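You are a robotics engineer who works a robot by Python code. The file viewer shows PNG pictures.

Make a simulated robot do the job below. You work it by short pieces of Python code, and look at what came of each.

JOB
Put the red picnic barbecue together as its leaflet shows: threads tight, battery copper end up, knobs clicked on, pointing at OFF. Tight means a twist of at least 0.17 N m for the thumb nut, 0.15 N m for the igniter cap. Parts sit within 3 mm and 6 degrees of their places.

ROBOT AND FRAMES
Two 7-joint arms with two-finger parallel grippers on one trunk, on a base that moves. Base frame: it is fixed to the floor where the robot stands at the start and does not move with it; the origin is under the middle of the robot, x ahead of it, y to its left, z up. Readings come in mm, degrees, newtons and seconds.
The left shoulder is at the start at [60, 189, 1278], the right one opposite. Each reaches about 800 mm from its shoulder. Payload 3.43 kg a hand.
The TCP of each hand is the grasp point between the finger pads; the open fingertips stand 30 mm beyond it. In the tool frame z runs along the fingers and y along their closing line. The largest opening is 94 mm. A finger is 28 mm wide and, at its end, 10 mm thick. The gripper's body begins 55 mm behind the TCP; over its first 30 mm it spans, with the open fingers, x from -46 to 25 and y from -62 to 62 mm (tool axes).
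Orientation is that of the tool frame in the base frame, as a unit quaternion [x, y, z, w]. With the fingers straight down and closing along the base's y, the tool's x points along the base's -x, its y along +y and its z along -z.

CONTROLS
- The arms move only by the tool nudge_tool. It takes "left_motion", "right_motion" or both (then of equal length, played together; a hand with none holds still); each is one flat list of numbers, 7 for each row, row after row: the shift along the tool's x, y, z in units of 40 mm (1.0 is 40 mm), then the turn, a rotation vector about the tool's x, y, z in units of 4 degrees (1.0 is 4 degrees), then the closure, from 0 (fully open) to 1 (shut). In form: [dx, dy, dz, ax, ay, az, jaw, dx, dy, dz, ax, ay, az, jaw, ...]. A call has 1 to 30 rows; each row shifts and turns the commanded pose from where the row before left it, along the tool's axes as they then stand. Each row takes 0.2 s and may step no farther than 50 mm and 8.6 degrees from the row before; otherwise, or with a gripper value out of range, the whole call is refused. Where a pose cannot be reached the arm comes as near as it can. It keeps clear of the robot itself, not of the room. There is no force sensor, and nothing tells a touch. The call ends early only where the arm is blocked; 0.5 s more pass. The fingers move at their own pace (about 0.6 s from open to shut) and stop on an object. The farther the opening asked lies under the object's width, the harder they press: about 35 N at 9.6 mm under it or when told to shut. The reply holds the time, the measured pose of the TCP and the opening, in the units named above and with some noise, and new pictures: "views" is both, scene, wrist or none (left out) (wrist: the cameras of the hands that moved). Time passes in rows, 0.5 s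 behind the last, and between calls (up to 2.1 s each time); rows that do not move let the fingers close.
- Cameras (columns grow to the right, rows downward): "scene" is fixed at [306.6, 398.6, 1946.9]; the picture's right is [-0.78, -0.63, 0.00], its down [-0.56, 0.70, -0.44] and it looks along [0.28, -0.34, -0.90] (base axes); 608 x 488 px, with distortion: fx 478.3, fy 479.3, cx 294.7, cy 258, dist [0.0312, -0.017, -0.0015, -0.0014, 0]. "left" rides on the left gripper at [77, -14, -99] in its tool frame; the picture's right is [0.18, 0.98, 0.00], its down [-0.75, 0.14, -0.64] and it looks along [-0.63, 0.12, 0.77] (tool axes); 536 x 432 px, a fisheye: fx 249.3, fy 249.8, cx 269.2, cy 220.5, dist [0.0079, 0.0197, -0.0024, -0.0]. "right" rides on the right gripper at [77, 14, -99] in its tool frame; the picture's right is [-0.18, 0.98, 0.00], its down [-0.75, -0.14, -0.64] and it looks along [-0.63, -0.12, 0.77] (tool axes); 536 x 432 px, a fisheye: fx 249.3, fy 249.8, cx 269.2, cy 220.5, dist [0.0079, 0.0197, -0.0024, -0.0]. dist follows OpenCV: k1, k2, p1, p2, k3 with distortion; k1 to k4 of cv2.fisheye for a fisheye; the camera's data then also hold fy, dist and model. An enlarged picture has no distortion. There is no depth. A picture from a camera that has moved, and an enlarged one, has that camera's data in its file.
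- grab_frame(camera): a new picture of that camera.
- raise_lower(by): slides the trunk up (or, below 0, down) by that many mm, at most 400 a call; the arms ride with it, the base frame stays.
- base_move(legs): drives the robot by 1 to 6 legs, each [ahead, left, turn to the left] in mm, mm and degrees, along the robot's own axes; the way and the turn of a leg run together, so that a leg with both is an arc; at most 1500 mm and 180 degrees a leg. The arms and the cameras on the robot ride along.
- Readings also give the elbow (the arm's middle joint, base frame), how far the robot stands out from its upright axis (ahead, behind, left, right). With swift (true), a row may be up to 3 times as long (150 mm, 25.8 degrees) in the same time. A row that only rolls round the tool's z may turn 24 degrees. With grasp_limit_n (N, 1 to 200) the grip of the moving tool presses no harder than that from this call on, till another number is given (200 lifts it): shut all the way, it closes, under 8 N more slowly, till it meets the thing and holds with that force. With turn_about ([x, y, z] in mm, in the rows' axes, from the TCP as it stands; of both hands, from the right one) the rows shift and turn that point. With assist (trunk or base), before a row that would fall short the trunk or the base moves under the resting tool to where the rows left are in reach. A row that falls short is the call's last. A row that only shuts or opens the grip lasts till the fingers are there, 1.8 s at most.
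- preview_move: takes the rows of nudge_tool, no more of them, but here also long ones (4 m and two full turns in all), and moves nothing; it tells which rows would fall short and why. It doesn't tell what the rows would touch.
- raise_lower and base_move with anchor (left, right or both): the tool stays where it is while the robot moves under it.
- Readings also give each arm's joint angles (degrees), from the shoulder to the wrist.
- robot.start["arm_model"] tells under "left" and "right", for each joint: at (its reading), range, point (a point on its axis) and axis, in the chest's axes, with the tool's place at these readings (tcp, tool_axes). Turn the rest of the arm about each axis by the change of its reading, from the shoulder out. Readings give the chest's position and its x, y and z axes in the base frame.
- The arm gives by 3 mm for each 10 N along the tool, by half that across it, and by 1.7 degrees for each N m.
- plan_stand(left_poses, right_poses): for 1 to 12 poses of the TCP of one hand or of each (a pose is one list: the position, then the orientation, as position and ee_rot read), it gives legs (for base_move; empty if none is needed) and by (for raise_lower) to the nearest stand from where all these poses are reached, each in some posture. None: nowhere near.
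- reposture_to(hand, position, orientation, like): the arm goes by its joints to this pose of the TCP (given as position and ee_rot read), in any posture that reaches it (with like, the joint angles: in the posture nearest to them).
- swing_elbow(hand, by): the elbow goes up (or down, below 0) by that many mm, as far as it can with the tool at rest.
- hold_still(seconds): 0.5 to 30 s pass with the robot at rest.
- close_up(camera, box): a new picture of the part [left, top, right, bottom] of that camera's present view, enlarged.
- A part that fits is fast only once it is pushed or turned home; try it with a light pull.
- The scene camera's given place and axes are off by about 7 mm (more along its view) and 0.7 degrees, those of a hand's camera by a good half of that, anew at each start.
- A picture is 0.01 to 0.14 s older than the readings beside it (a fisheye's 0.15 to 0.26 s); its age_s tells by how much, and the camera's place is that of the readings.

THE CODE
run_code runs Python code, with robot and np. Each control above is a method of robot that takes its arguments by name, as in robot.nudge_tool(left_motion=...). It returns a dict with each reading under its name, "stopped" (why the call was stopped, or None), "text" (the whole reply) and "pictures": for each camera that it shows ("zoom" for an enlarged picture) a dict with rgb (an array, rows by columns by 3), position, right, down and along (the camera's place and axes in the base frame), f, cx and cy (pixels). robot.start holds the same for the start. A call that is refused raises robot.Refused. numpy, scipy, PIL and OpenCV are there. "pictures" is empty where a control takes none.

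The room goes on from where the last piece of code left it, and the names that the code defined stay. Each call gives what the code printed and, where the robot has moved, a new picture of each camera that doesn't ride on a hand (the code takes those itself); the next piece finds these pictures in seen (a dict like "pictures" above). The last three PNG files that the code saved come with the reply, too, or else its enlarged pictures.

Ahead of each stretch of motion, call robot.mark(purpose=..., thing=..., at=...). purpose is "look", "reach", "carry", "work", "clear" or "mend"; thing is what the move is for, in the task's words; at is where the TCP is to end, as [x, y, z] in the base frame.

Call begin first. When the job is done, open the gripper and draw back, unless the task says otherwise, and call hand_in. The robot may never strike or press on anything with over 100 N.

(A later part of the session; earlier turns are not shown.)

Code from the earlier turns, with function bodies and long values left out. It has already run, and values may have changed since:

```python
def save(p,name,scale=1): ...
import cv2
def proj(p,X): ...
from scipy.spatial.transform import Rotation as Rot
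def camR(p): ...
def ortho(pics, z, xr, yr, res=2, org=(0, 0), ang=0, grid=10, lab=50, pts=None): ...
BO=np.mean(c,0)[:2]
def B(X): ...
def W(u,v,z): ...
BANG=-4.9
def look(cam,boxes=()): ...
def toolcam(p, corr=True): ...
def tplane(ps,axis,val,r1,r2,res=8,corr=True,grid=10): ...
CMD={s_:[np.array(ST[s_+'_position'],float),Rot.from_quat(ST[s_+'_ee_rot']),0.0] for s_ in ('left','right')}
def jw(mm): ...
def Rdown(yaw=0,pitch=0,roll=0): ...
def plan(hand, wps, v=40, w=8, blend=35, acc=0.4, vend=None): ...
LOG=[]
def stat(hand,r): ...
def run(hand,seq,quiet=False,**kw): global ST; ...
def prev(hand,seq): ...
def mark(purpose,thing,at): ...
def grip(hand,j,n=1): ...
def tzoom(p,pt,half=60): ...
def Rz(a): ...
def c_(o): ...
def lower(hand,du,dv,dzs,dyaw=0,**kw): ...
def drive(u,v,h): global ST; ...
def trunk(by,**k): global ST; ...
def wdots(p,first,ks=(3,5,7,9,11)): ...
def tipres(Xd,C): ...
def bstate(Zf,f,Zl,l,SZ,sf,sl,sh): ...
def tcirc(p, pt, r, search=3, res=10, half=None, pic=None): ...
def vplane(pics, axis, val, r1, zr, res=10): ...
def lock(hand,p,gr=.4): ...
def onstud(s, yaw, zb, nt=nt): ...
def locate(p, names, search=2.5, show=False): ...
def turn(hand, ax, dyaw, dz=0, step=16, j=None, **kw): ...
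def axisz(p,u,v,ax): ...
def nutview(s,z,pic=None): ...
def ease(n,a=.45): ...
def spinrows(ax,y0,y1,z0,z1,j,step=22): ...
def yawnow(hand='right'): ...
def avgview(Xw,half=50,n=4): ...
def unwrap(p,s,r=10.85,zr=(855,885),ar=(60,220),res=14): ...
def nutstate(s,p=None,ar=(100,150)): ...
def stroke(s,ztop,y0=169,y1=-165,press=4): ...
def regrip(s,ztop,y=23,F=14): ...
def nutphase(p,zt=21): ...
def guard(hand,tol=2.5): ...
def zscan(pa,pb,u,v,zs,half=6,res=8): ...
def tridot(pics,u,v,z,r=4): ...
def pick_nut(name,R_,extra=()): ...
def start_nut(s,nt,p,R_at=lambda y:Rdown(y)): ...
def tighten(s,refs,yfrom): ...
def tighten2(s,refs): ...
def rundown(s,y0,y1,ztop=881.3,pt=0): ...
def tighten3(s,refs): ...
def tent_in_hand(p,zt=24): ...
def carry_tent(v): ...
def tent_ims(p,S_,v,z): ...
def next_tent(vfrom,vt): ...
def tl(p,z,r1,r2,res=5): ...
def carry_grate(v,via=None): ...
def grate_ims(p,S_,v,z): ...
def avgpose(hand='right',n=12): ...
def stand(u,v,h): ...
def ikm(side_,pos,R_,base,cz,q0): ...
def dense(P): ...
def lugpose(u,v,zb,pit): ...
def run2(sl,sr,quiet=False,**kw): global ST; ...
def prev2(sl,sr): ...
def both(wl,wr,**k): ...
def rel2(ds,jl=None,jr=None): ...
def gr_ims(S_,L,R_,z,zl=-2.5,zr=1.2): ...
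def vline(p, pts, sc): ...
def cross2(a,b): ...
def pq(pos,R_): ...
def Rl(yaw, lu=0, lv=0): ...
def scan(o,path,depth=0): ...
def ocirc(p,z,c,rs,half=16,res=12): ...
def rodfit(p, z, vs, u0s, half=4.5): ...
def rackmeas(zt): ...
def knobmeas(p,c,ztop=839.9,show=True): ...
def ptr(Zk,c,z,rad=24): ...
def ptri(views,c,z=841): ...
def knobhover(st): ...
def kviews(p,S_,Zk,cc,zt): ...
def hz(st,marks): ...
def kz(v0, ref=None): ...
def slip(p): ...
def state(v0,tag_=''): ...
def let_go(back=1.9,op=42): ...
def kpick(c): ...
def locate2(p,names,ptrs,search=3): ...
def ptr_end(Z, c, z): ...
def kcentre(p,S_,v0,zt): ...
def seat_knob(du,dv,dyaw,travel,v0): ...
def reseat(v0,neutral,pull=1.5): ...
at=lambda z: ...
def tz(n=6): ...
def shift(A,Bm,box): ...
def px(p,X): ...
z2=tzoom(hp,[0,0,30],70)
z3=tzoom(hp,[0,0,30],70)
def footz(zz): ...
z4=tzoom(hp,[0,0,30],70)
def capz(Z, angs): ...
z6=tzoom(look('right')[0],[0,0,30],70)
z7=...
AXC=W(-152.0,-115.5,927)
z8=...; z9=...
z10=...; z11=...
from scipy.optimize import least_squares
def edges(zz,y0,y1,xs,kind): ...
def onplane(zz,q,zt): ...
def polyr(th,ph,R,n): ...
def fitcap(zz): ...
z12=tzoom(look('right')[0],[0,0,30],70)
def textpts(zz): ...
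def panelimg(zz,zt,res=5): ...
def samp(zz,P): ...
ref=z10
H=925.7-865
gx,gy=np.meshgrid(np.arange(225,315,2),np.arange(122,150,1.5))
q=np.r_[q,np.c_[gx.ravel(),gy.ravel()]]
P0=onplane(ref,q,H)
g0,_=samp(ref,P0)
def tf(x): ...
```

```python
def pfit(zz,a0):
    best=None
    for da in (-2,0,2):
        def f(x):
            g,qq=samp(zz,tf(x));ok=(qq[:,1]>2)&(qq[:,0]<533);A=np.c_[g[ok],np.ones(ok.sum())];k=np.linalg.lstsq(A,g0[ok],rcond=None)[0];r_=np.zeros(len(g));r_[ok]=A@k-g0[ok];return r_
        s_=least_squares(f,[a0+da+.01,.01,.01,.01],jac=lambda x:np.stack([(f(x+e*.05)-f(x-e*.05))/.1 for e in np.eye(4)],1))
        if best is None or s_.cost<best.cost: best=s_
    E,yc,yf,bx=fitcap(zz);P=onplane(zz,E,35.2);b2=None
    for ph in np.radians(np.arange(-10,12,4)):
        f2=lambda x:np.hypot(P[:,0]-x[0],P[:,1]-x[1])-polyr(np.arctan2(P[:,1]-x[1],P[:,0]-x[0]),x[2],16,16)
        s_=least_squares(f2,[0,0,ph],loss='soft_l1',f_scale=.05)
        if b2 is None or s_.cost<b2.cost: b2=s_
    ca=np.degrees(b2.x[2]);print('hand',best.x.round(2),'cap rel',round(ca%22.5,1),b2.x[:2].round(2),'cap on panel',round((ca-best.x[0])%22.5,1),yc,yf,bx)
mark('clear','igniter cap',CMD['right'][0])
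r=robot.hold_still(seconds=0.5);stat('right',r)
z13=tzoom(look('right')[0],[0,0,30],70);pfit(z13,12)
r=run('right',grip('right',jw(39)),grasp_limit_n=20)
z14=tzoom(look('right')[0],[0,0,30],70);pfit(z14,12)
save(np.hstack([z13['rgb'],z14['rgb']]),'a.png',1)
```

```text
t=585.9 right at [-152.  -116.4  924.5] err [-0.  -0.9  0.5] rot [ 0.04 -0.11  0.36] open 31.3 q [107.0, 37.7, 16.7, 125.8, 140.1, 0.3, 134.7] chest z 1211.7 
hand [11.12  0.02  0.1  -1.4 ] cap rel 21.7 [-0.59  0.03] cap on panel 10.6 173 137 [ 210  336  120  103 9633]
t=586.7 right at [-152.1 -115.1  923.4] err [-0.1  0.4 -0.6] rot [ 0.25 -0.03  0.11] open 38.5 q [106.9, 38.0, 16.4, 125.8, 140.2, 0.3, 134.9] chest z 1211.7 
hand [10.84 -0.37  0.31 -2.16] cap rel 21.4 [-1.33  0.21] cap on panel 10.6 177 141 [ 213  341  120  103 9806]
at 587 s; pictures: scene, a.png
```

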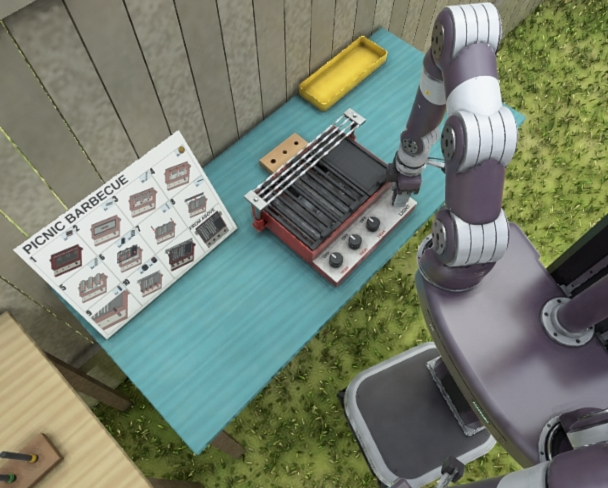

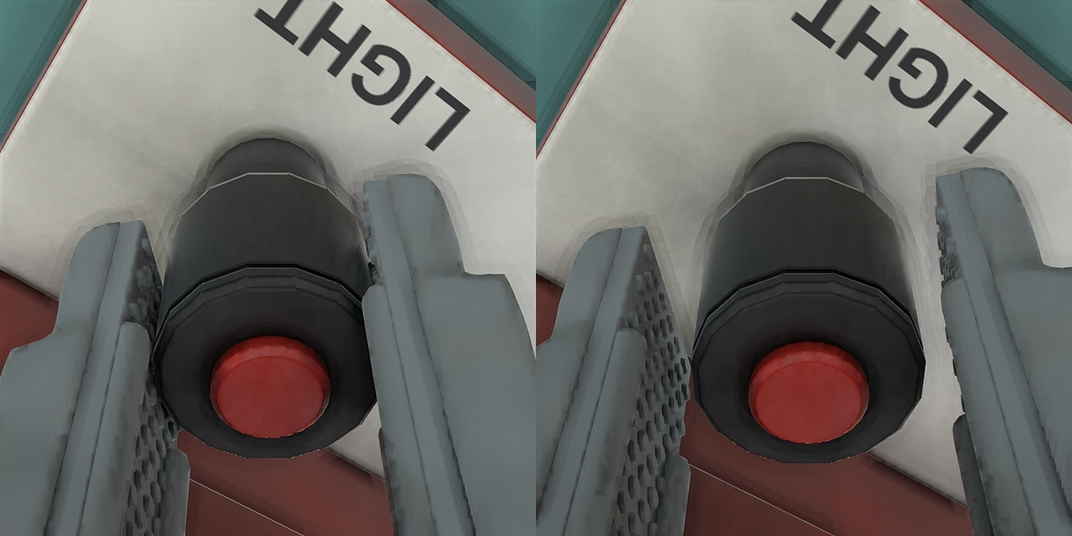

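```python
mark('work','igniter cap',CMD['right'][0])
r=run('right',grip('right',1),grasp_limit_n=34)
s=spinrows(AXC,-314,-359,924,924,1,step=12)
r=run('right',s+[s[-1]]*1)
z15=tzoom(look('right')[0],[0,0,30],70);pfit(z15,-34)
save(np.hstack([z14['rgb'],z15['rgb']]),'a.png',1)
```

```text
t=587.3 right at [-152.2 -114.9  923.4] err [-0.2  0.6 -0.6] rot [ 0.15 -0.07  0.11] open 30.6 q [107.0, 38.1, 16.3, 125.8, 140.2, 0.3, 134.9] chest z 1211.7 
t=588.8 right at [-153.1 -116.7  924.2] err [-1.1 -1.2  0.2] rot [0.12 0.11 0.57] open 31.1 q [106.9, 38.4, 15.5, 126.3, 162.3, 0.1, 157.3] chest z 1211.7 
hand [-30.58  -0.76  -0.49  -1.27] cap rel 3.7 [-1.21 -0.1 ] cap on panel 11.8 177 142 [ 210  339  120  103 9611]
at 589 s; pictures: scene, a.png
```

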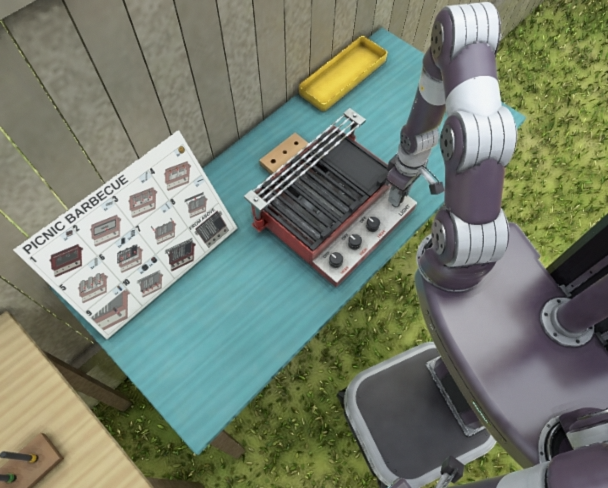

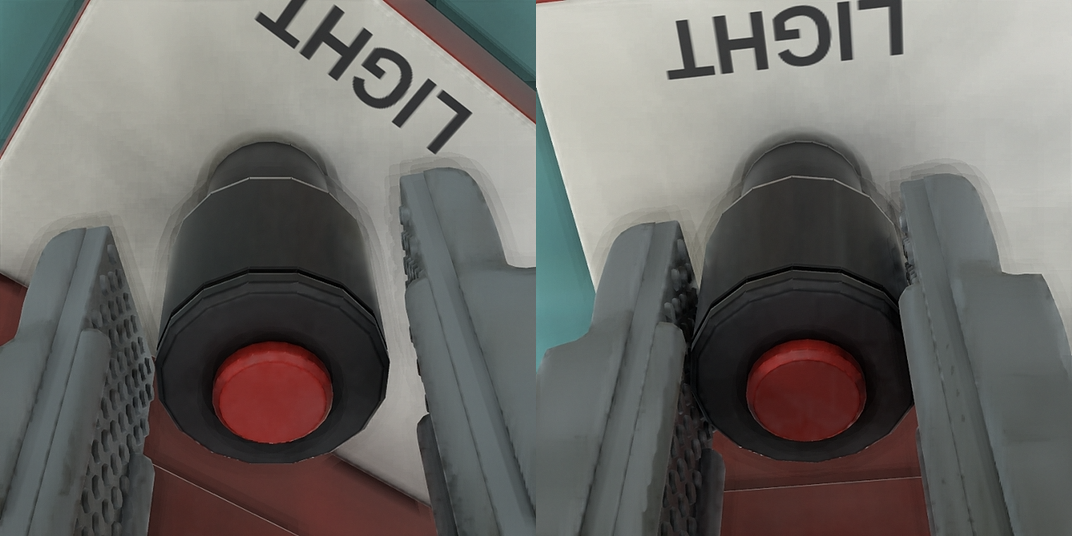

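```python
end=W(-215,-215,1050)
mark('clear','igniter cap',end)
r=run('right',grip('right',jw(39)),grasp_limit_n=200)
z16=tzoom(look('right')[0],[0,0,30],70);pfit(z16,-34)
p0=CMD['right'][0]
seq=plan('right',[(p0+[0,0,50],None,jw(39)),(p0+[0,0,85],None,jw(60)),(end,Rdown(-330),0)],v=30,blend=[5,30,0])
pr=prev('right',seq)
if 'every row' in pr['text'] and r['right_opening']>36:
    r=run('right',seq)
    Zf=avgview(W(-40,0,900),110,4);save(Zf['rgb'],'a.png',2)
    Zg=avgview(W(-152,0,880),60,4);save(Zg['rgb'],'b.png',2)
```

```text
t=589.6 right at [-151.  -116.9  924.6] err [ 1.  -1.4  0.6] rot [ 0.    0.11 -0.13] open 38.9 q [106.8, 37.2, 17.8, 125.0, 163.0, -0.1, 157.4] chest z 1211.7 
hand [-33.72   0.08   0.1   -1.48] cap rel 0.3 [-0.39  0.58] cap on panel 11.5 171 137 [ 214  333  121  104 9946]
9 rows: right hand would fall short: row 2, 3, 4, 5, 6, 7, 9 (row 2: joint 5 at its end (1 is at the shoulder); short by 10.0 mm and 0.0 degrees; another posture of the arm reaches the last pose; with assist the robot looks for a place from which the rows are in reach)
at 590 s; pictures: scene, 1567_zoom.png
```

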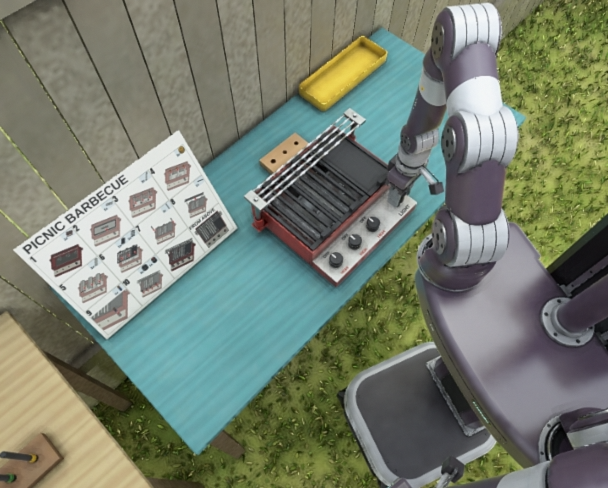

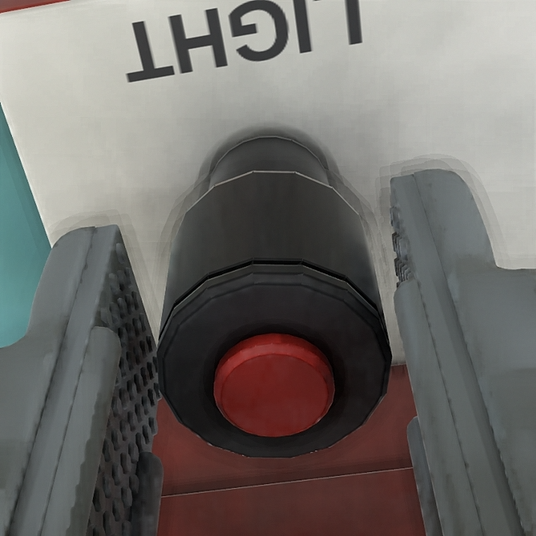

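```python
mark('clear','igniter cap',CMD['right'][0]+[0,0,140])
r=robot.raise_lower(by=140);ST=r
for h in ('left','right'): CMD[h][0]=CMD[h][0]+[0,0,140]
stat('right',r);print(r['stopped'])
r=run('right',grip('right',0))
Zf=avgview(W(-40,0,900),110,4);save(Zf['rgb'],'a.png',2)
Zg=avgview(W(-152,0,880),60,4);save(Zg['rgb'],'b.png',2)
hp=look('right')[0];save(hp['rgb'],'c.png',2)
```

```text
t=592.0 right at [-152.4 -117.5 1064.5] err [-0.4 -2.   0.5] rot [ 0.01  0.23 -0.13] open 38.9 q [106.8, 37.6, 16.5, 125.8, 163.0, -0.3, 157.4] chest z 1347.9 
None
t=592.8 right at [-151.  -116.8 1064.3] err [ 1.  -1.3  0.3] rot [ 0.12  0.23 -0.01] open 93.8 q [106.7, 37.8, 15.9, 126.1, 163.1, -0.5, 157.4] chest z 1347.9
at 593 s; pictures: scene, a.png, b.png, c.png
```

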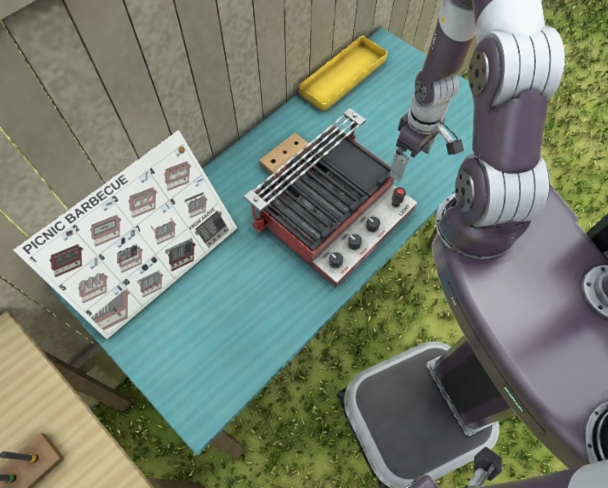

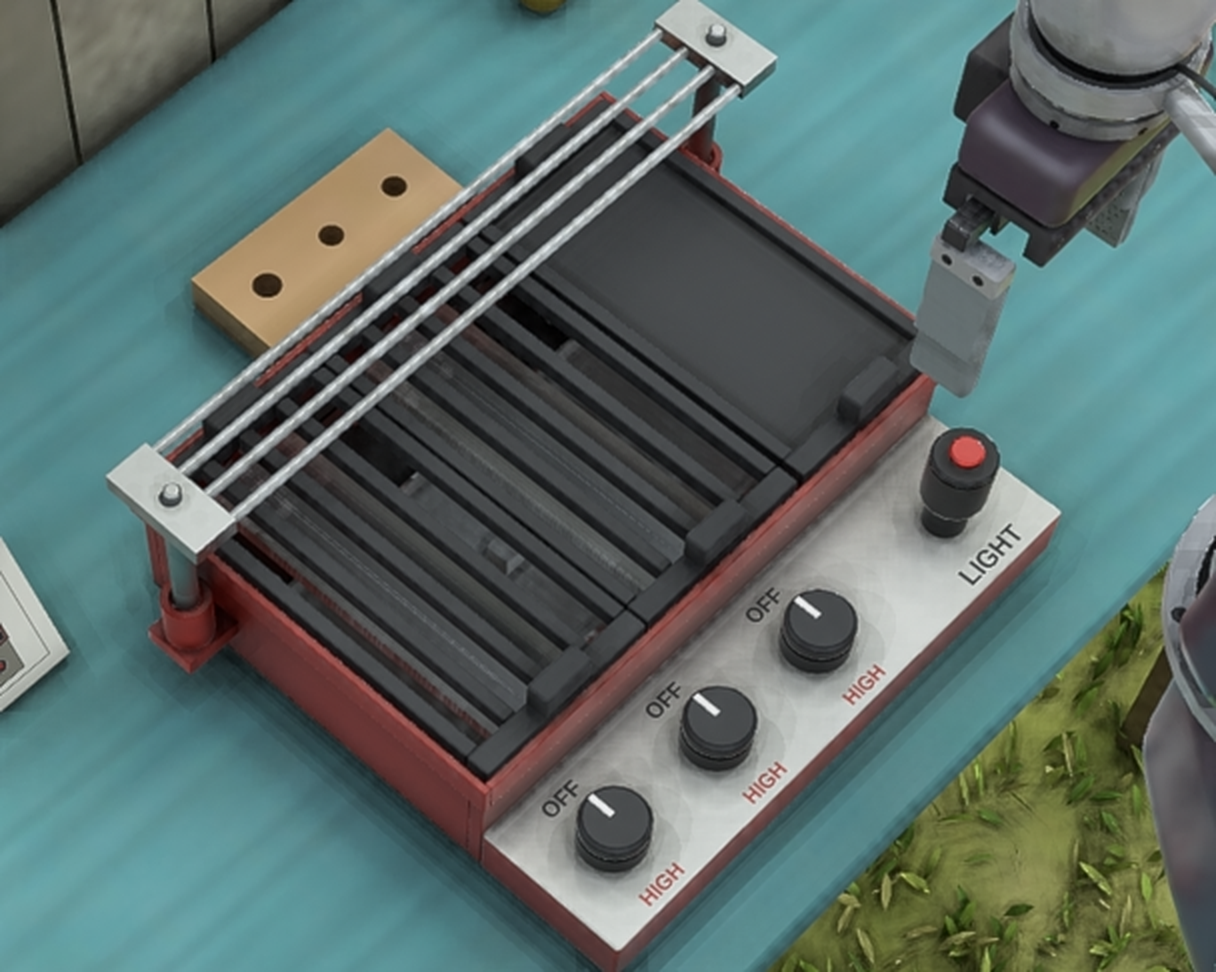

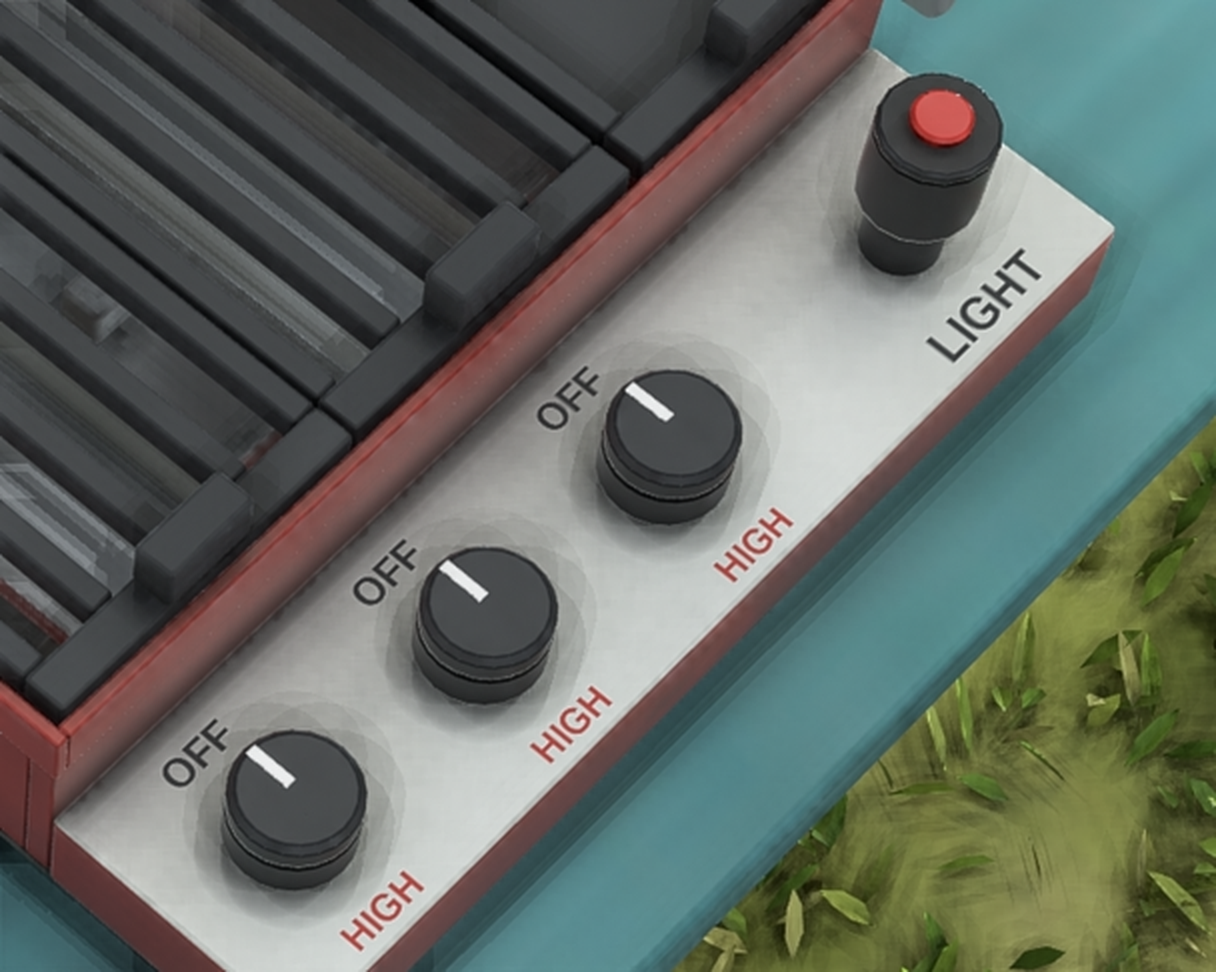

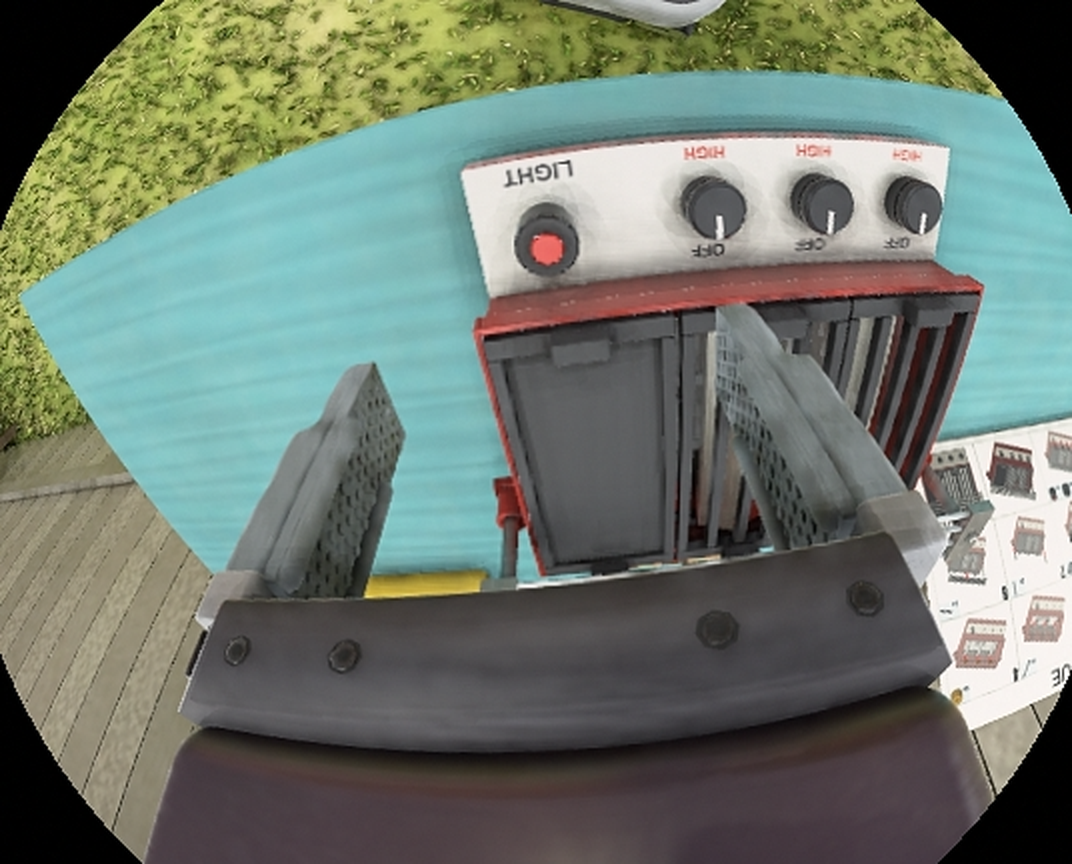

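```python
for v0 in (-20,49.7,119.9):
    try:
        Zk=avgview(W(-152,v0,880),25,3);print(v0,kz(v0),[np.round(x,1) for x in ptr(Zk,(-152,v0),889)])
    except Exception as e: print(v0,e)
L=[np.mean([robot.close_up(camera='scene',box=b)['pictures']['zoom']['rgb'] for _ in range(3)],0).astype(np.uint8) for b in ([10,125,245,345],[130,150,245,280])]
save(L[0],'a.png',2);save(L[1],'b.png',2)
save(ortho([Zf],915,(-200,130),(-200,200),3,BO,BANG,grid=0),'c.png',1)
print(ST['left_position'],ST['left_opening'])
```

```text
-20 (np.float64(878.62), {'position': array([ 306.6,  398.6, 1946.9]), 'right': array([-0.7767, -0.6298,  0.    ]), 'down': array([-0.565 ,  0.6968, -0.4418]), 'along': array([ 0.2782, -0.3431, -0.8971]), 'f': 6470.6, 'cx': -741.2, 'cy': 701.6, 'age_s': 0.037, 'rgb': array([[[ 26,  26,  27],
        [ 25,  26,  27],
        [ 24,  24,  25],
        ...,
        [ 46,  47,  47],
        [ 47,  47,  47],
        [ 47,  46,  47]],

       [[ 23,  25,  25],
        [ 23,  24,  25],
        [ 24,  25,  26],
        ...,
        [ 46,  47,  47],
        [ 47,  47,  48],
        [ 47,  47,  48]],

       [[ 20,  22,  23],
        [ 21,  23,  24],
        [ 27,  29,  30],
        ...,
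        [ 43,  44,  45],
        [ 44,  45,  47],
        [ 44,  46,  46]],

       ...,

       [[ 61,  63,  65],
        [ 59,  61,  63],
        [ 56,  59,  61],
        ...,
        [ 86, 139, 140],
        [ 86, 138, 139],
        [ 86, 139, 139]],

       [[ 61,  63,  66],
        [ 61,  63,  66],
        [ 59,  62,  64],
        ...,
        [ 88, 141, 142],
        [ 87, 140, 141],
        [ 87, 139, 141]],

       [[ 61,  63,  66],
        [ 60,  63,  66],
        [ 61,  64,  67],
        ...,
        [ 87, 140, 141],
        [ 87, 140, 141],
        [ 86, 139, 140]]], shape=(486, 608, 3), dtype=uint8), 'cam': 'scene', 'grp': 's'}) [array([-143.5,  -20.1]), np.float64(0.4), array([ 3.1, 13.1])]
49.7 (np.float64(878.1), {'position': array([ 306.6,  398.6, 1946.9]), 'right': array([-0.7767, -0.6298,  0.    ]), 'down': array([-0.565 ,  0.6968, -0.4418]), 'along': array([ 0.2782, -0.3431, -0.8971]), 'f': 6616.2, 'cx': -516.1, 'cy': 470.8, 'age_s': 0.037, 'rgb': array([[[ 27,  28,  25],
        [ 30,  32,  30],
        [ 37,  39,  37],
        ...,
        [ 73,  74,  77],
        [ 73,  74,  76],
        [ 72,  74,  75]],

       [[ 33,  33,  31],
        [ 35,  36,  34],
        [ 41,  43,  41],
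        ...,
        [ 72,  74,  76],
        [ 72,  74,  75],
        [ 72,  74,  76]],

       [[ 42,  41,  38],
        [ 44,  44,  42],
        [ 47,  48,  46],
        ...,
        [ 73,  75,  77],
        [ 73,  75,  76],
        [ 74,  76,  78]],

       ...,

       [[ 78,  81,  82],
        [ 76,  80,  81],
        [ 77,  80,  81],
        ...,
        [ 85, 136, 141],
        [ 84, 134, 139],
        [ 83, 133, 138]],

       [[ 77,  80,  80],
        [ 77,  80,  81],
        [ 78,  80,  82],
        ...,
        [ 84, 135, 140],
        [ 83, 134, 138],
        [ 84, 133, 138]],

       [[ 77,  79,  80],
        [ 78,  81,  82],
        [ 77,  80,  82],
        ...,
        [ 85, 135, 140],
        [ 83, 134, 138],
        [ 83, 133, 137]]], shape=(486, 608, 3), dtype=uint8), 'cam': 'scene', 'grp': 's'}) [array([-143.6,   49.8]), np.float64(-0.3), array([ 3.1, 13. ])]
119.9 (np.float64(878.28), {'position': array([ 306.6,  398.6, 1946.9]), 'right': array([-0.7767, -0.6298,  0.    ]), 'down': array([-0.565 ,  0.6968, -0.4418]), 'along': array([ 0.2782, -0.3431, -0.8971]), 'f': 6470.6, 'cx': -241.1, 'cy': 216.3, 'age_s': 0.037, 'rgb': array([[[ 64,  34,  32],
        [ 64,  34,  31],
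        [ 65,  32,  30],
        ...,
        [ 71,  74,  76],
        [ 72,  75,  76],
        [ 72,  74,  75]],

       [[ 63,  33,  31],
        [ 63,  33,  31],
        [ 64,  33,  30],
        ...,
        [ 72,  75,  76],
        [ 72,  75,  76],
        [ 72,  74,  76]],

       [[ 62,  33,  30],
        [ 63,  33,  31],
        [ 62,  31,  29],
        ...,
        [ 72,  75,  77],
        [ 72,  75,  76],
        [ 72,  74,  76]],

       ...,

       [[ 72, 112, 118],
        [ 72, 112, 118],
        [ 72, 112, 117],
        ...,
        [ 91, 140, 144],
        [ 90, 139, 143],
        [ 89, 138, 142]],

       [[ 72, 112, 117],
        [ 71, 111, 116],
        [ 72, 112, 118],
        ...,
        [ 91, 140, 144],
        [ 91, 139, 143],
        [ 91, 139, 143]],

       [[ 72, 112, 117],
        [ 71, 112, 116],
        [ 71, 112, 117],
        ...,
        [ 90, 140, 143],
        [ 91, 139, 143],
        [ 91, 138, 143]]], shape=(486, 608, 3), dtype=uint8), 'cam': 'scene', 'grp': 's'}) [array([-143.6,  119.8]), np.float64(0.1), array([ 3.1, 13.1])]
[165.2, 317.1, 1213.2] 24.4
at 593 s; pictures: a.png, b.png, c.png
```

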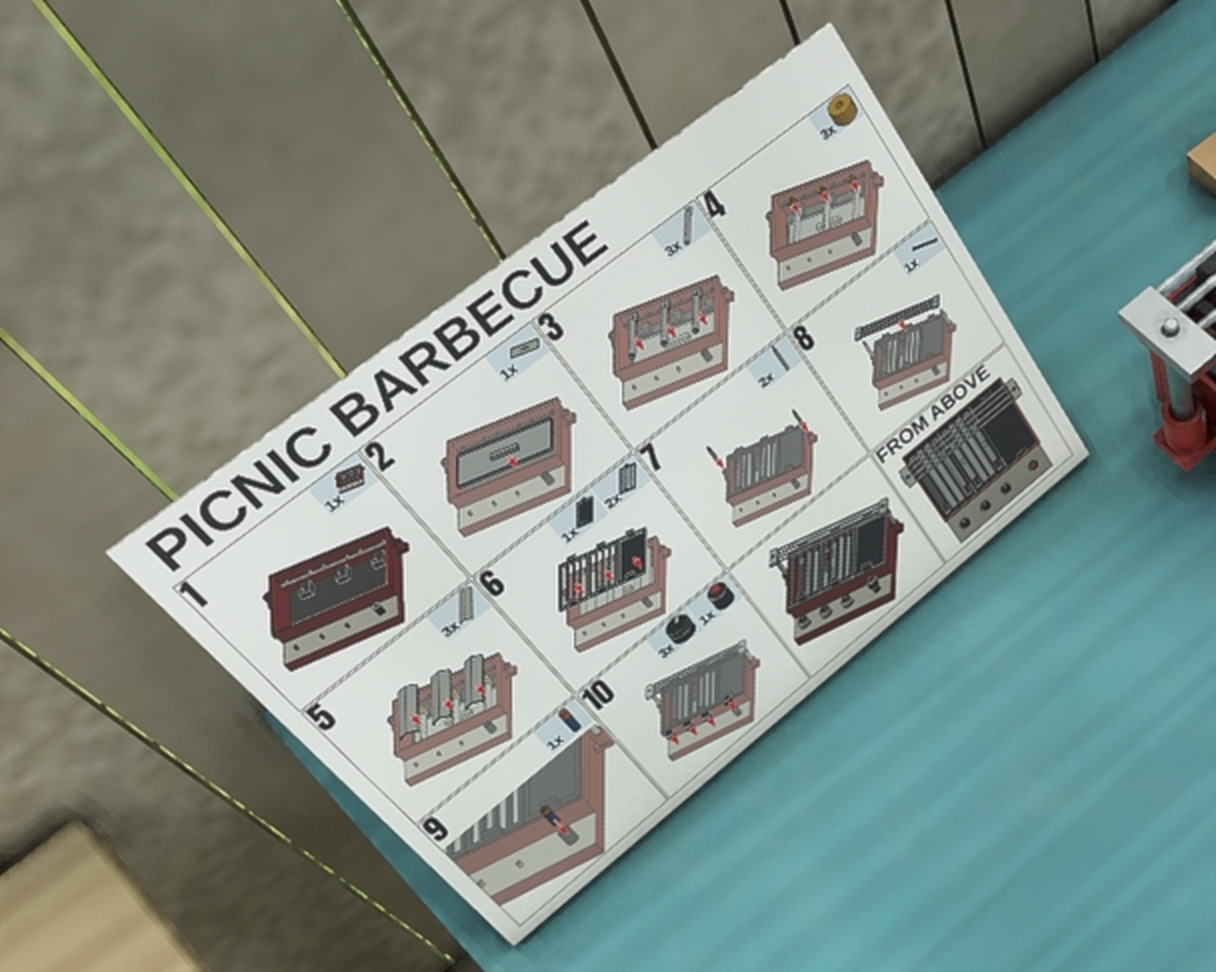

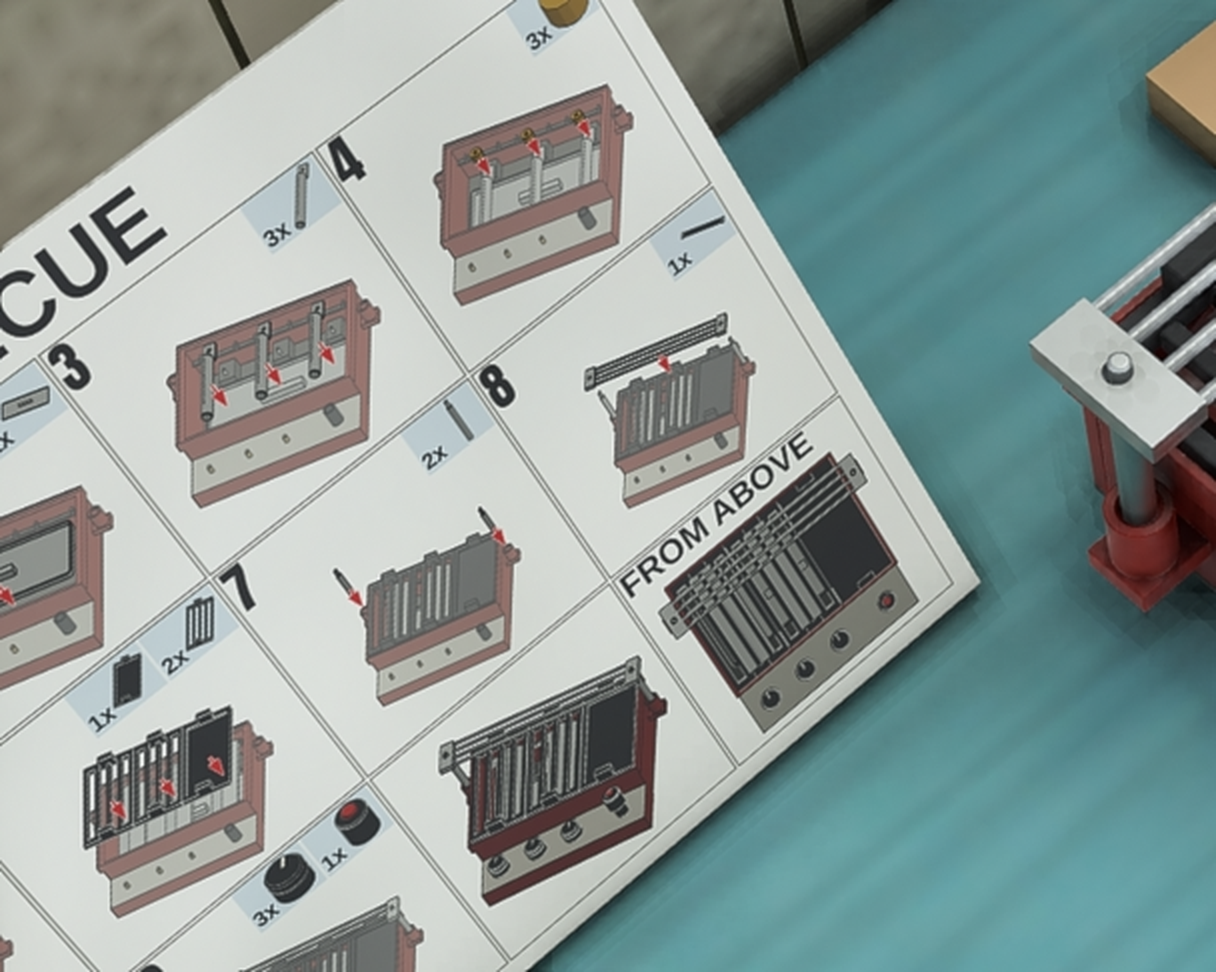

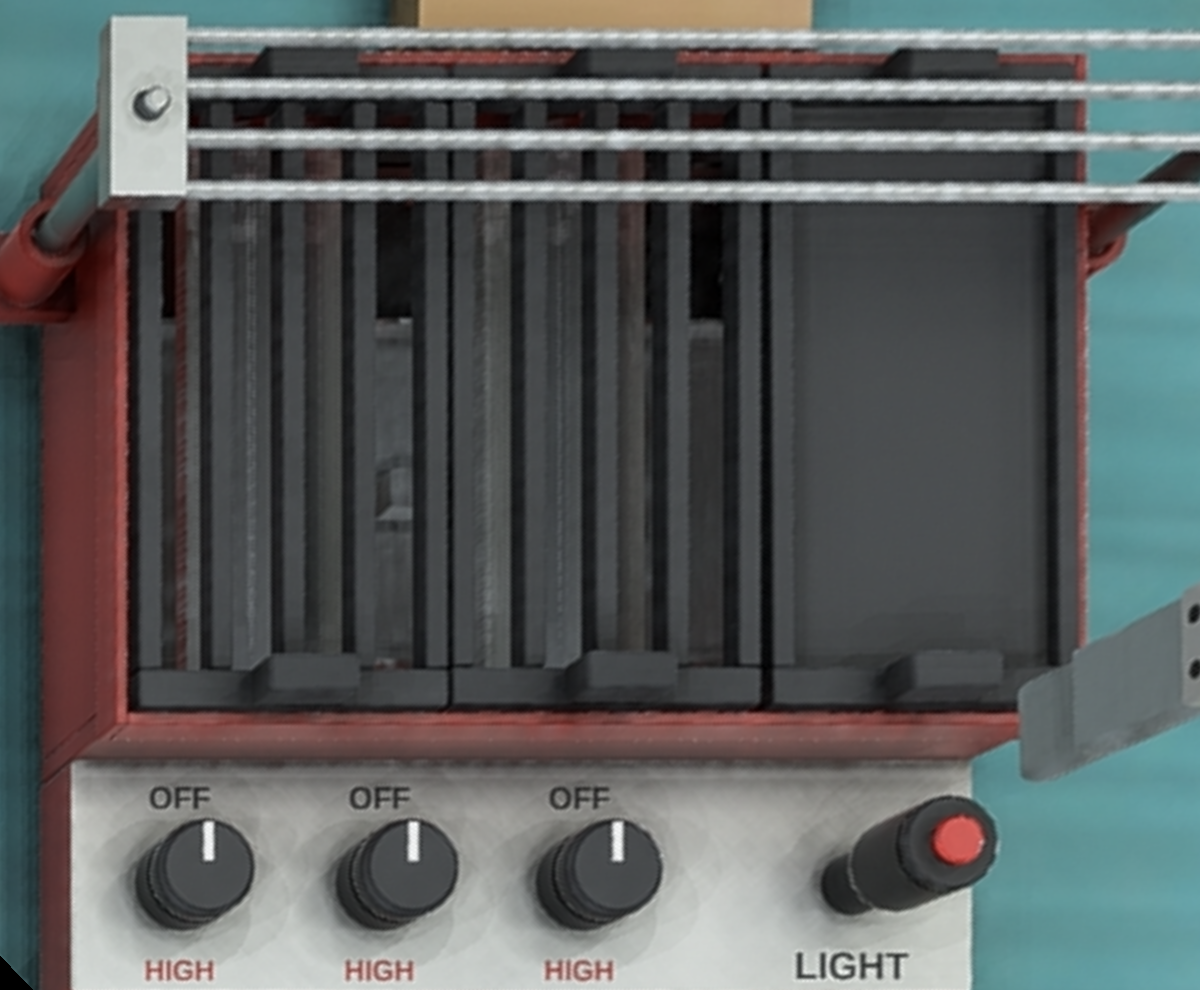

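```python
for v0 in (-20,49.7,119.9): print(v0,[round(float(kz(v0)[0]),2) for _ in range(4)])
print(len(LOG))
for h,c,r_ in LOG:
    if h not in('left','right'): continue
    try:
        b=B(np.array(r_[h+'_position']))
    except Exception: continue
    if 40<b[0]<110 and abs(b[1])<130 and b[2]<935 and r_['time_s']<400:
        e=np.degrees((Rot.from_quat(r_[h+'_ee_rot'])*c[1].inv()).as_rotvec())
        x=c[1].apply([-1,0,0]);yw=(np.degrees(np.arctan2(x[1],x[0]))-BANG+180)%360-180
        print(r_['time_s'],h[0],b.round(1),'yaw',round(yw),'lag',e[2].round(2),'jaw',round(c[2],2),'open',r_[h+'_opening'])
```

```text
-20 [878.62, 878.62, 878.62, 878.62]
49.7 [878.1, 878.1, 878.1, 878.1]
119.9 [878.28, 878.28, 878.28, 878.28]
261
101.7 r [  70.5 -100.8  903. ] yaw 24 lag -0.36 jaw 1 open 20.2
103.3 r [  70.5 -101.   902.8] yaw -23 lag -0.13 jaw 1 open 20.2
103.9 r [  70.8 -101.4  902.2] yaw -23 lag -0.35 jaw 0.72 open 26.3
107.0 r [  71.5 -100.9  909.7] yaw 160 lag 0.07 jaw 0.99 open 0.0
111.5 r [  68.6 -101.1  910.7] yaw 0 lag -0.04 jaw 0.99 open 0.0
113.6 r [  71.5 -101.2  910.2] yaw -165 lag -0.01 jaw 0.99 open 0.0
117.9 r [ 70.2 -99.4 910.7] yaw 169 lag 0.15 jaw 0.99 open 0.0
121.4 r [  71.1 -101.3  908.5] yaw -165 lag -0.13 jaw 0.99 open 0.0
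125.6 r [  70.4 -100.3  908.7] yaw 169 lag 0.15 jaw 0.99 open 0.0
129.4 r [  71.9 -101.3  907.7] yaw -165 lag -0.13 jaw 0.99 open 0.0
133.7 r [  71.7 -101.   906.8] yaw 169 lag -0.1 jaw 0.99 open 0.0
137.3 r [  70.  -100.6  907.6] yaw -165 lag -0.13 jaw 0.99 open 0.0
141.8 r [  70.4 -100.8  907.7] yaw 169 lag -0.1 jaw 0.99 open 0.0
145.5 r [  68.6 -100.8  906.2] yaw -165 lag -0.59 jaw 0.99 open 0.0
148.7 r [  70.2 -101.2  910.8] yaw 23 lag -0.39 jaw 0.72 open 26.0
153.8 r [  74.4 -110.3  910.2] yaw 23 lag -0.86 jaw 1 open 4.6
155.2 r [  70.6 -104.8  906.1] yaw 3 lag 0.28 jaw 1 open 0.0
156.2 r [  70.8 -101.4  916.2] yaw 12 lag -0.05 jaw 0.71 open 27.1
157.3 r [  69.3 -100.7  896.5] yaw 7 lag -0.16 jaw 0.71 open 27.1
158.6 r [  69.1 -100.6  896.5] yaw 7 lag 0.06 jaw 1 open 20.9
160.1 r [  69.8 -100.9  896.5] yaw -11 lag -0.1 jaw 1 open 20.9
161.6 r [  71.5 -101.1  895.7] yaw -21 lag 0.23 jaw 1 open 20.1
162.5 r [  71.2 -101.   896.2] yaw -14 lag -0.11 jaw 0.72 open 26.2
171.2 r [ 70.7  -1.6 934.2] yaw 18 lag -0.11 jaw 1 open 21.1
172.8 r [ 70.1  -1.3 900.1] yaw 18 lag -0.01 jaw 1 open 21.1
174.3 r [ 70.   -1.1 899.6] yaw -18 lag 0.16 jaw 1 open 21.1
175.1 r [7.010e+01 3.000e-01 8.999e+02] yaw -18 lag -0.07 jaw 0.72 open 26.1
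178.2 r [ 6.880e+01 -6.000e-01  9.111e+02] yaw 169 lag 0.02 jaw 0.99 open 0.3
182.1 r [ 7.140e+01 -8.000e-01  9.095e+02] yaw -165 lag 6.44 jaw 0.99 open 0.3
186.4 r [ 70.   -1.6 910. ] yaw 169 lag 6.48 jaw 0.99 open 0.3
190.1 r [ 69.1  -2.  909.2] yaw -165 lag 6.44 jaw 0.99 open 0.3
194.3 r [ 68.9  -2.3 909.2] yaw 169 lag 6.6 jaw 0.99 open 0.3
198.1 r [ 72.3  -1.1 908.2] yaw -165 lag 6.68 jaw 0.99 open 0.3
202.4 r [ 69.1  -1.5 907.6] yaw 169 lag 6.48 jaw 0.99 open 0.3
205.9 r [ 69.3  -2.5 907.3] yaw -165 lag 6.57 jaw 0.99 open 0.3
210.2 r [ 70.   -2.2 907.6] yaw 169 lag 6.37 jaw 0.99 open 0.3
213.8 r [ 7.010e+01 -7.000e-01  9.068e+02] yaw -165 lag 6.21 jaw 0.99 open 0.3
216.3 r [ 6.890e+01 -6.000e-01  9.166e+02] yaw 17 lag 1.25 jaw 0.71 open 26.7
217.5 r [ 6.86e+01 -7.00e-01  8.97e+02] yaw 12 lag 1.15 jaw 0.71 open 26.7
218.1 r [ 7.020e+01 -1.000e-01  8.967e+02] yaw 12 lag 1.26 jaw 1 open 20.9
219.8 r [7.000e+01 1.000e-01 8.966e+02] yaw -9 lag 0.03 jaw 1 open 20.8
221.0 r [7.020e+01 2.000e-01 8.965e+02] yaw -20 lag 0.1 jaw 1 open 20.1
221.8 r [6.880e+01 5.000e-01 8.974e+02] yaw -13 lag 0.06 jaw 0.72 open 26.1
231.8 r [ 67.2  99.1 933.6] yaw 18 lag 0.04 jaw 1 open 21.2
233.4 r [ 68.6  97.8 900.3] yaw 18 lag -0.24 jaw 1 open 20.8
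234.9 r [ 67.9  99.  900.5] yaw -18 lag 0.08 jaw 1 open 20.5
235.8 r [ 67.9 101.4 899.9] yaw -18 lag 0.01 jaw 0.72 open 26.3
239.2 r [ 71.  101.5 911. ] yaw -170 lag -0.07 jaw 0.99 open 0.1
242.7 r [ 72.   99.8 911.3] yaw -138 lag -0.28 jaw 0.99 open 0.1
246.7 r [ 70.   98.7 909.7] yaw -170 lag 0.39 jaw 0.99 open 0.1
250.3 r [ 71.4  99.8 908.1] yaw -138 lag 0.08 jaw 0.99 open 0.1
254.4 r [ 70.4  99.3 908.4] yaw -170 lag 0.27 jaw 0.99 open 0.1
258.1 r [ 71.9 100.9 908.8] yaw -138 lag -0.03 jaw 0.99 open 0.1
262.2 r [ 69.5  99.6 907.5] yaw -170 lag 0.16 jaw 0.99 open 0.1
265.7 r [ 70.6 100.8 908.5] yaw -138 lag -0.13 jaw 0.99 open 0.1
269.8 r [ 70.4  99.3 907.3] yaw -170 lag 0.27 jaw 0.99 open 0.1
273.3 r [ 71.1  99.1 906.5] yaw -138 lag 0.23 jaw 0.99 open 0.1
275.8 r [ 71.3  99.8 916.1] yaw 12 lag 0.6 jaw 0.71 open 26.8
276.9 r [ 69.5  98.8 897.2] yaw 12 lag 0.57 jaw 0.71 open 26.8
277.5 r [ 69.4  99.  897.2] yaw 12 lag 0.11 jaw 1 open 20.6
279.2 r [ 69.7  99.1 897.2] yaw -10 lag 0.88 jaw 1 open 20.1
280.3 r [ 69.8  98.9 897.1] yaw -20 lag 0.65 jaw 1 open 21.0
281.2 r [ 70.3  99.3 898. ] yaw -13 lag 0.28 jaw 0.72 open 25.8
at 593 s; pictures: 1624_zoom.png, 1625_zoom.png, 1626_zoom.png
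```

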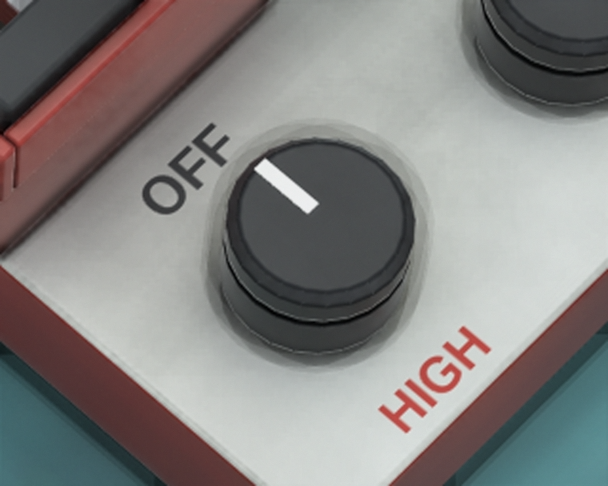

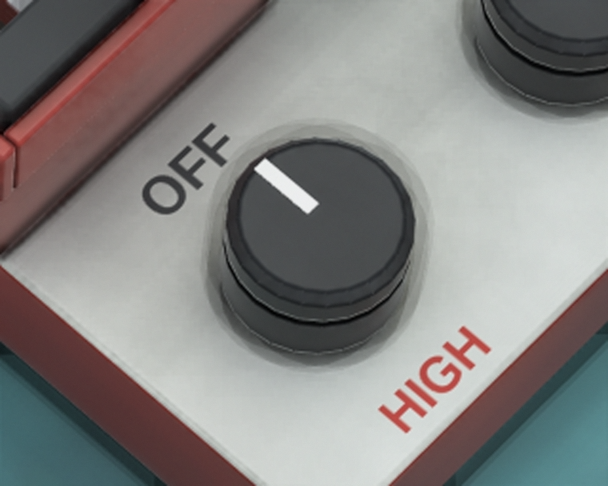

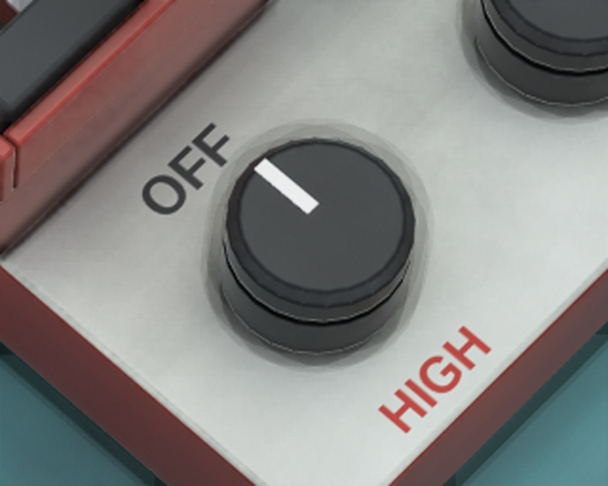

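```python
import linecache
AM=robot.start['arm_model']['right']
def fkR(r_):
    q=np.array(r_['right_joint angles']);R_=Rot.identity()
    for a,q0,qq in zip(AM['axis'],AM['at'],q): R_=R_*Rot.from_rotvec(np.array(a)/np.linalg.norm(a)*np.radians(qq-q0))
    C=np.array(r_['chest axes']).T
    return Rot.from_matrix(C)*R_*Rot.from_matrix(np.array(AM['tool_axes']).T)
for h,c,r_ in LOG:
    t=r_['time_s']
    if h=='right' and (156<t<163 or 216<t<222 or 275<t<282 or t>549):
        e=np.degrees((fkR(r_)*c[1].inv()).as_rotvec());e2=np.degrees((Rot.from_quat(r_['right_ee_rot'])*c[1].inv()).as_rotvec())
        x=c[1].apply([-1,0,0]);yw_=(np.degrees(np.arctan2(x[1],x[0]))-BANG+180)%360-180
        print(t,'yaw',round(yw_,1),'fk lag',e[2].round(2),'read lag',e2[2].round(2),'jaw',round(c[2],2),r_['right_opening'],r_['right_joint angles'][4:])
```

```text
156.2 yaw 11.8 fk lag -0.05 read lag -0.05 jaw 0.71 27.1 [-0.1, 30.2, -8.8]
157.3 yaw 7.0 fk lag -0.05 read lag -0.16 jaw 0.71 27.1 [-0.2, 29.0, -3.8]
158.6 yaw 7.0 fk lag 0.09 read lag 0.06 jaw 1 20.9 [0.1, 28.9, -4.3]
160.1 yaw -11.0 fk lag -0.14 read lag -0.1 jaw 1 20.9 [0.7, 29.0, 13.2]
161.6 yaw -21.0 fk lag 0.24 read lag 0.23 jaw 1 20.1 [-0.2, 29.1, 23.9]
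162.5 yaw -14.0 fk lag -0.1 read lag -0.11 jaw 0.72 26.2 [0.2, 28.9, 16.8]
216.3 yaw 17.2 fk lag 1.17 read lag 1.25 jaw 0.71 26.7 [1.1, 33.7, -4.4]
217.5 yaw 12.0 fk lag 1.24 read lag 1.15 jaw 0.71 26.7 [-0.2, 32.0, 2.3]
218.1 yaw 12.0 fk lag 1.24 read lag 1.26 jaw 1 20.9 [-0.2, 32.2, 2.2]
219.8 yaw -8.7 fk lag 0.08 read lag 0.03 jaw 1 20.8 [-0.6, 31.7, 24.5]
221.0 yaw -19.7 fk lag 0.14 read lag 0.1 jaw 1 20.1 [-0.3, 32.6, 35.1]
221.8 yaw -13.0 fk lag 0.08 read lag 0.06 jaw 0.72 26.1 [0.0, 32.3, 28.2]
275.8 yaw 12.1 fk lag 0.52 read lag 0.6 jaw 0.71 26.8 [0.1, 41.6, 13.5]
276.9 yaw 12.0 fk lag 0.5 read lag 0.57 jaw 0.71 26.8 [0.1, 40.3, 13.6]
277.5 yaw 12.0 fk lag 0.1 read lag 0.11 jaw 1 20.6 [0.1, 40.4, 14.0]
279.2 yaw -10.0 fk lag 0.9 read lag 0.88 jaw 1 20.1 [0.1, 40.9, 35.2]
280.3 yaw -20.0 fk lag 0.57 read lag 0.65 jaw 1 21.0 [0.4, 40.5, 45.2]
281.2 yaw -13.0 fk lag 0.25 read lag 0.28 jaw 0.72 25.8 [0.3, 40.8, 38.7]
549.7 yaw 113.5 fk lag -0.18 read lag 0.03 jaw 1 31.0 [0.5, 0.1, -152.5]
550.8 yaw 113.5 fk lag 0.02 read lag 0.03 jaw 1 31.0 [0.2, 0.1, -152.2]
551.4 yaw 113.5 fk lag -0.08 read lag 0.03 jaw 1 31.0 [0.2, 0.3, -152.2]
555.0 yaw 160.0 fk lag 0.11 read lag 0.07 jaw 1 31.0 [136.4, -0.2, 25.0]
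557.2 yaw 2.0 fk lag 0.12 read lag 0.02 jaw 1 31.0 [165.1, -0.2, 154.3]
557.8 yaw 2.0 fk lag 0.12 read lag 0.02 jaw 0.6 38.2 [165.0, -0.3, 154.5]
561.9 yaw 2.0 fk lag 0.11 read lag 0.25 jaw 0.6 38.2 [-4.1, 2.8, -36.5]
562.8 yaw 2.0 fk lag 0.32 read lag 0.25 jaw 1 31.3 [-3.5, 2.8, -37.2]
566.6 yaw 24.0 fk lag -0.38 read lag -0.36 jaw 1 31.2 [156.0, 0.2, 141.9]
567.2 yaw 24.0 fk lag 0.02 read lag 0.0 jaw 0.6 37.9 [155.8, 0.2, 141.8]
571.0 yaw 24.0 fk lag 0.22 read lag 0.23 jaw 0.6 37.9 [-25.6, -0.2, -37.3]
572.0 yaw 24.0 fk lag 0.22 read lag 0.11 jaw 1 30.8 [-25.6, 0.0, -37.3]
576.0 yaw 35.0 fk lag 0.22 read lag 0.16 jaw 1 31.1 [147.3, -0.2, 139.0]
576.8 yaw 35.0 fk lag 0.12 read lag 0.16 jaw 0.6 38.3 [147.4, -0.3, 139.0]
580.6 yaw 35.0 fk lag 0.42 read lag 0.49 jaw 0.6 38.3 [-33.6, -0.1, -40.4]
581.4 yaw 35.0 fk lag 0.11 read lag 0.16 jaw 1 30.7 [-33.4, 0.1, -40.3]
585.4 yaw 46.0 fk lag 0.31 read lag 0.36 jaw 1 31.4 [140.1, 0.3, 134.7]
586.7 yaw 46.0 fk lag 0.11 read lag 0.11 jaw 0.59 38.5 [140.2, 0.3, 134.9]
587.3 yaw 46.0 fk lag 0.02 read lag 0.11 jaw 1 30.6 [140.2, 0.3, 134.9]
588.8 yaw 1.0 fk lag 0.62 read lag 0.57 jaw 1 31.1 [162.3, 0.1, 157.3]
589.6 yaw 1.0 fk lag -0.09 read lag -0.13 jaw 0.59 38.9 [163.0, -0.1, 157.4]
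592.8 yaw 1.0 fk lag -0.08 read lag -0.01 jaw 0 93.8 [163.1, -0.5, 157.4]
at 593 s; pictures: none, as the robot has not moved
```

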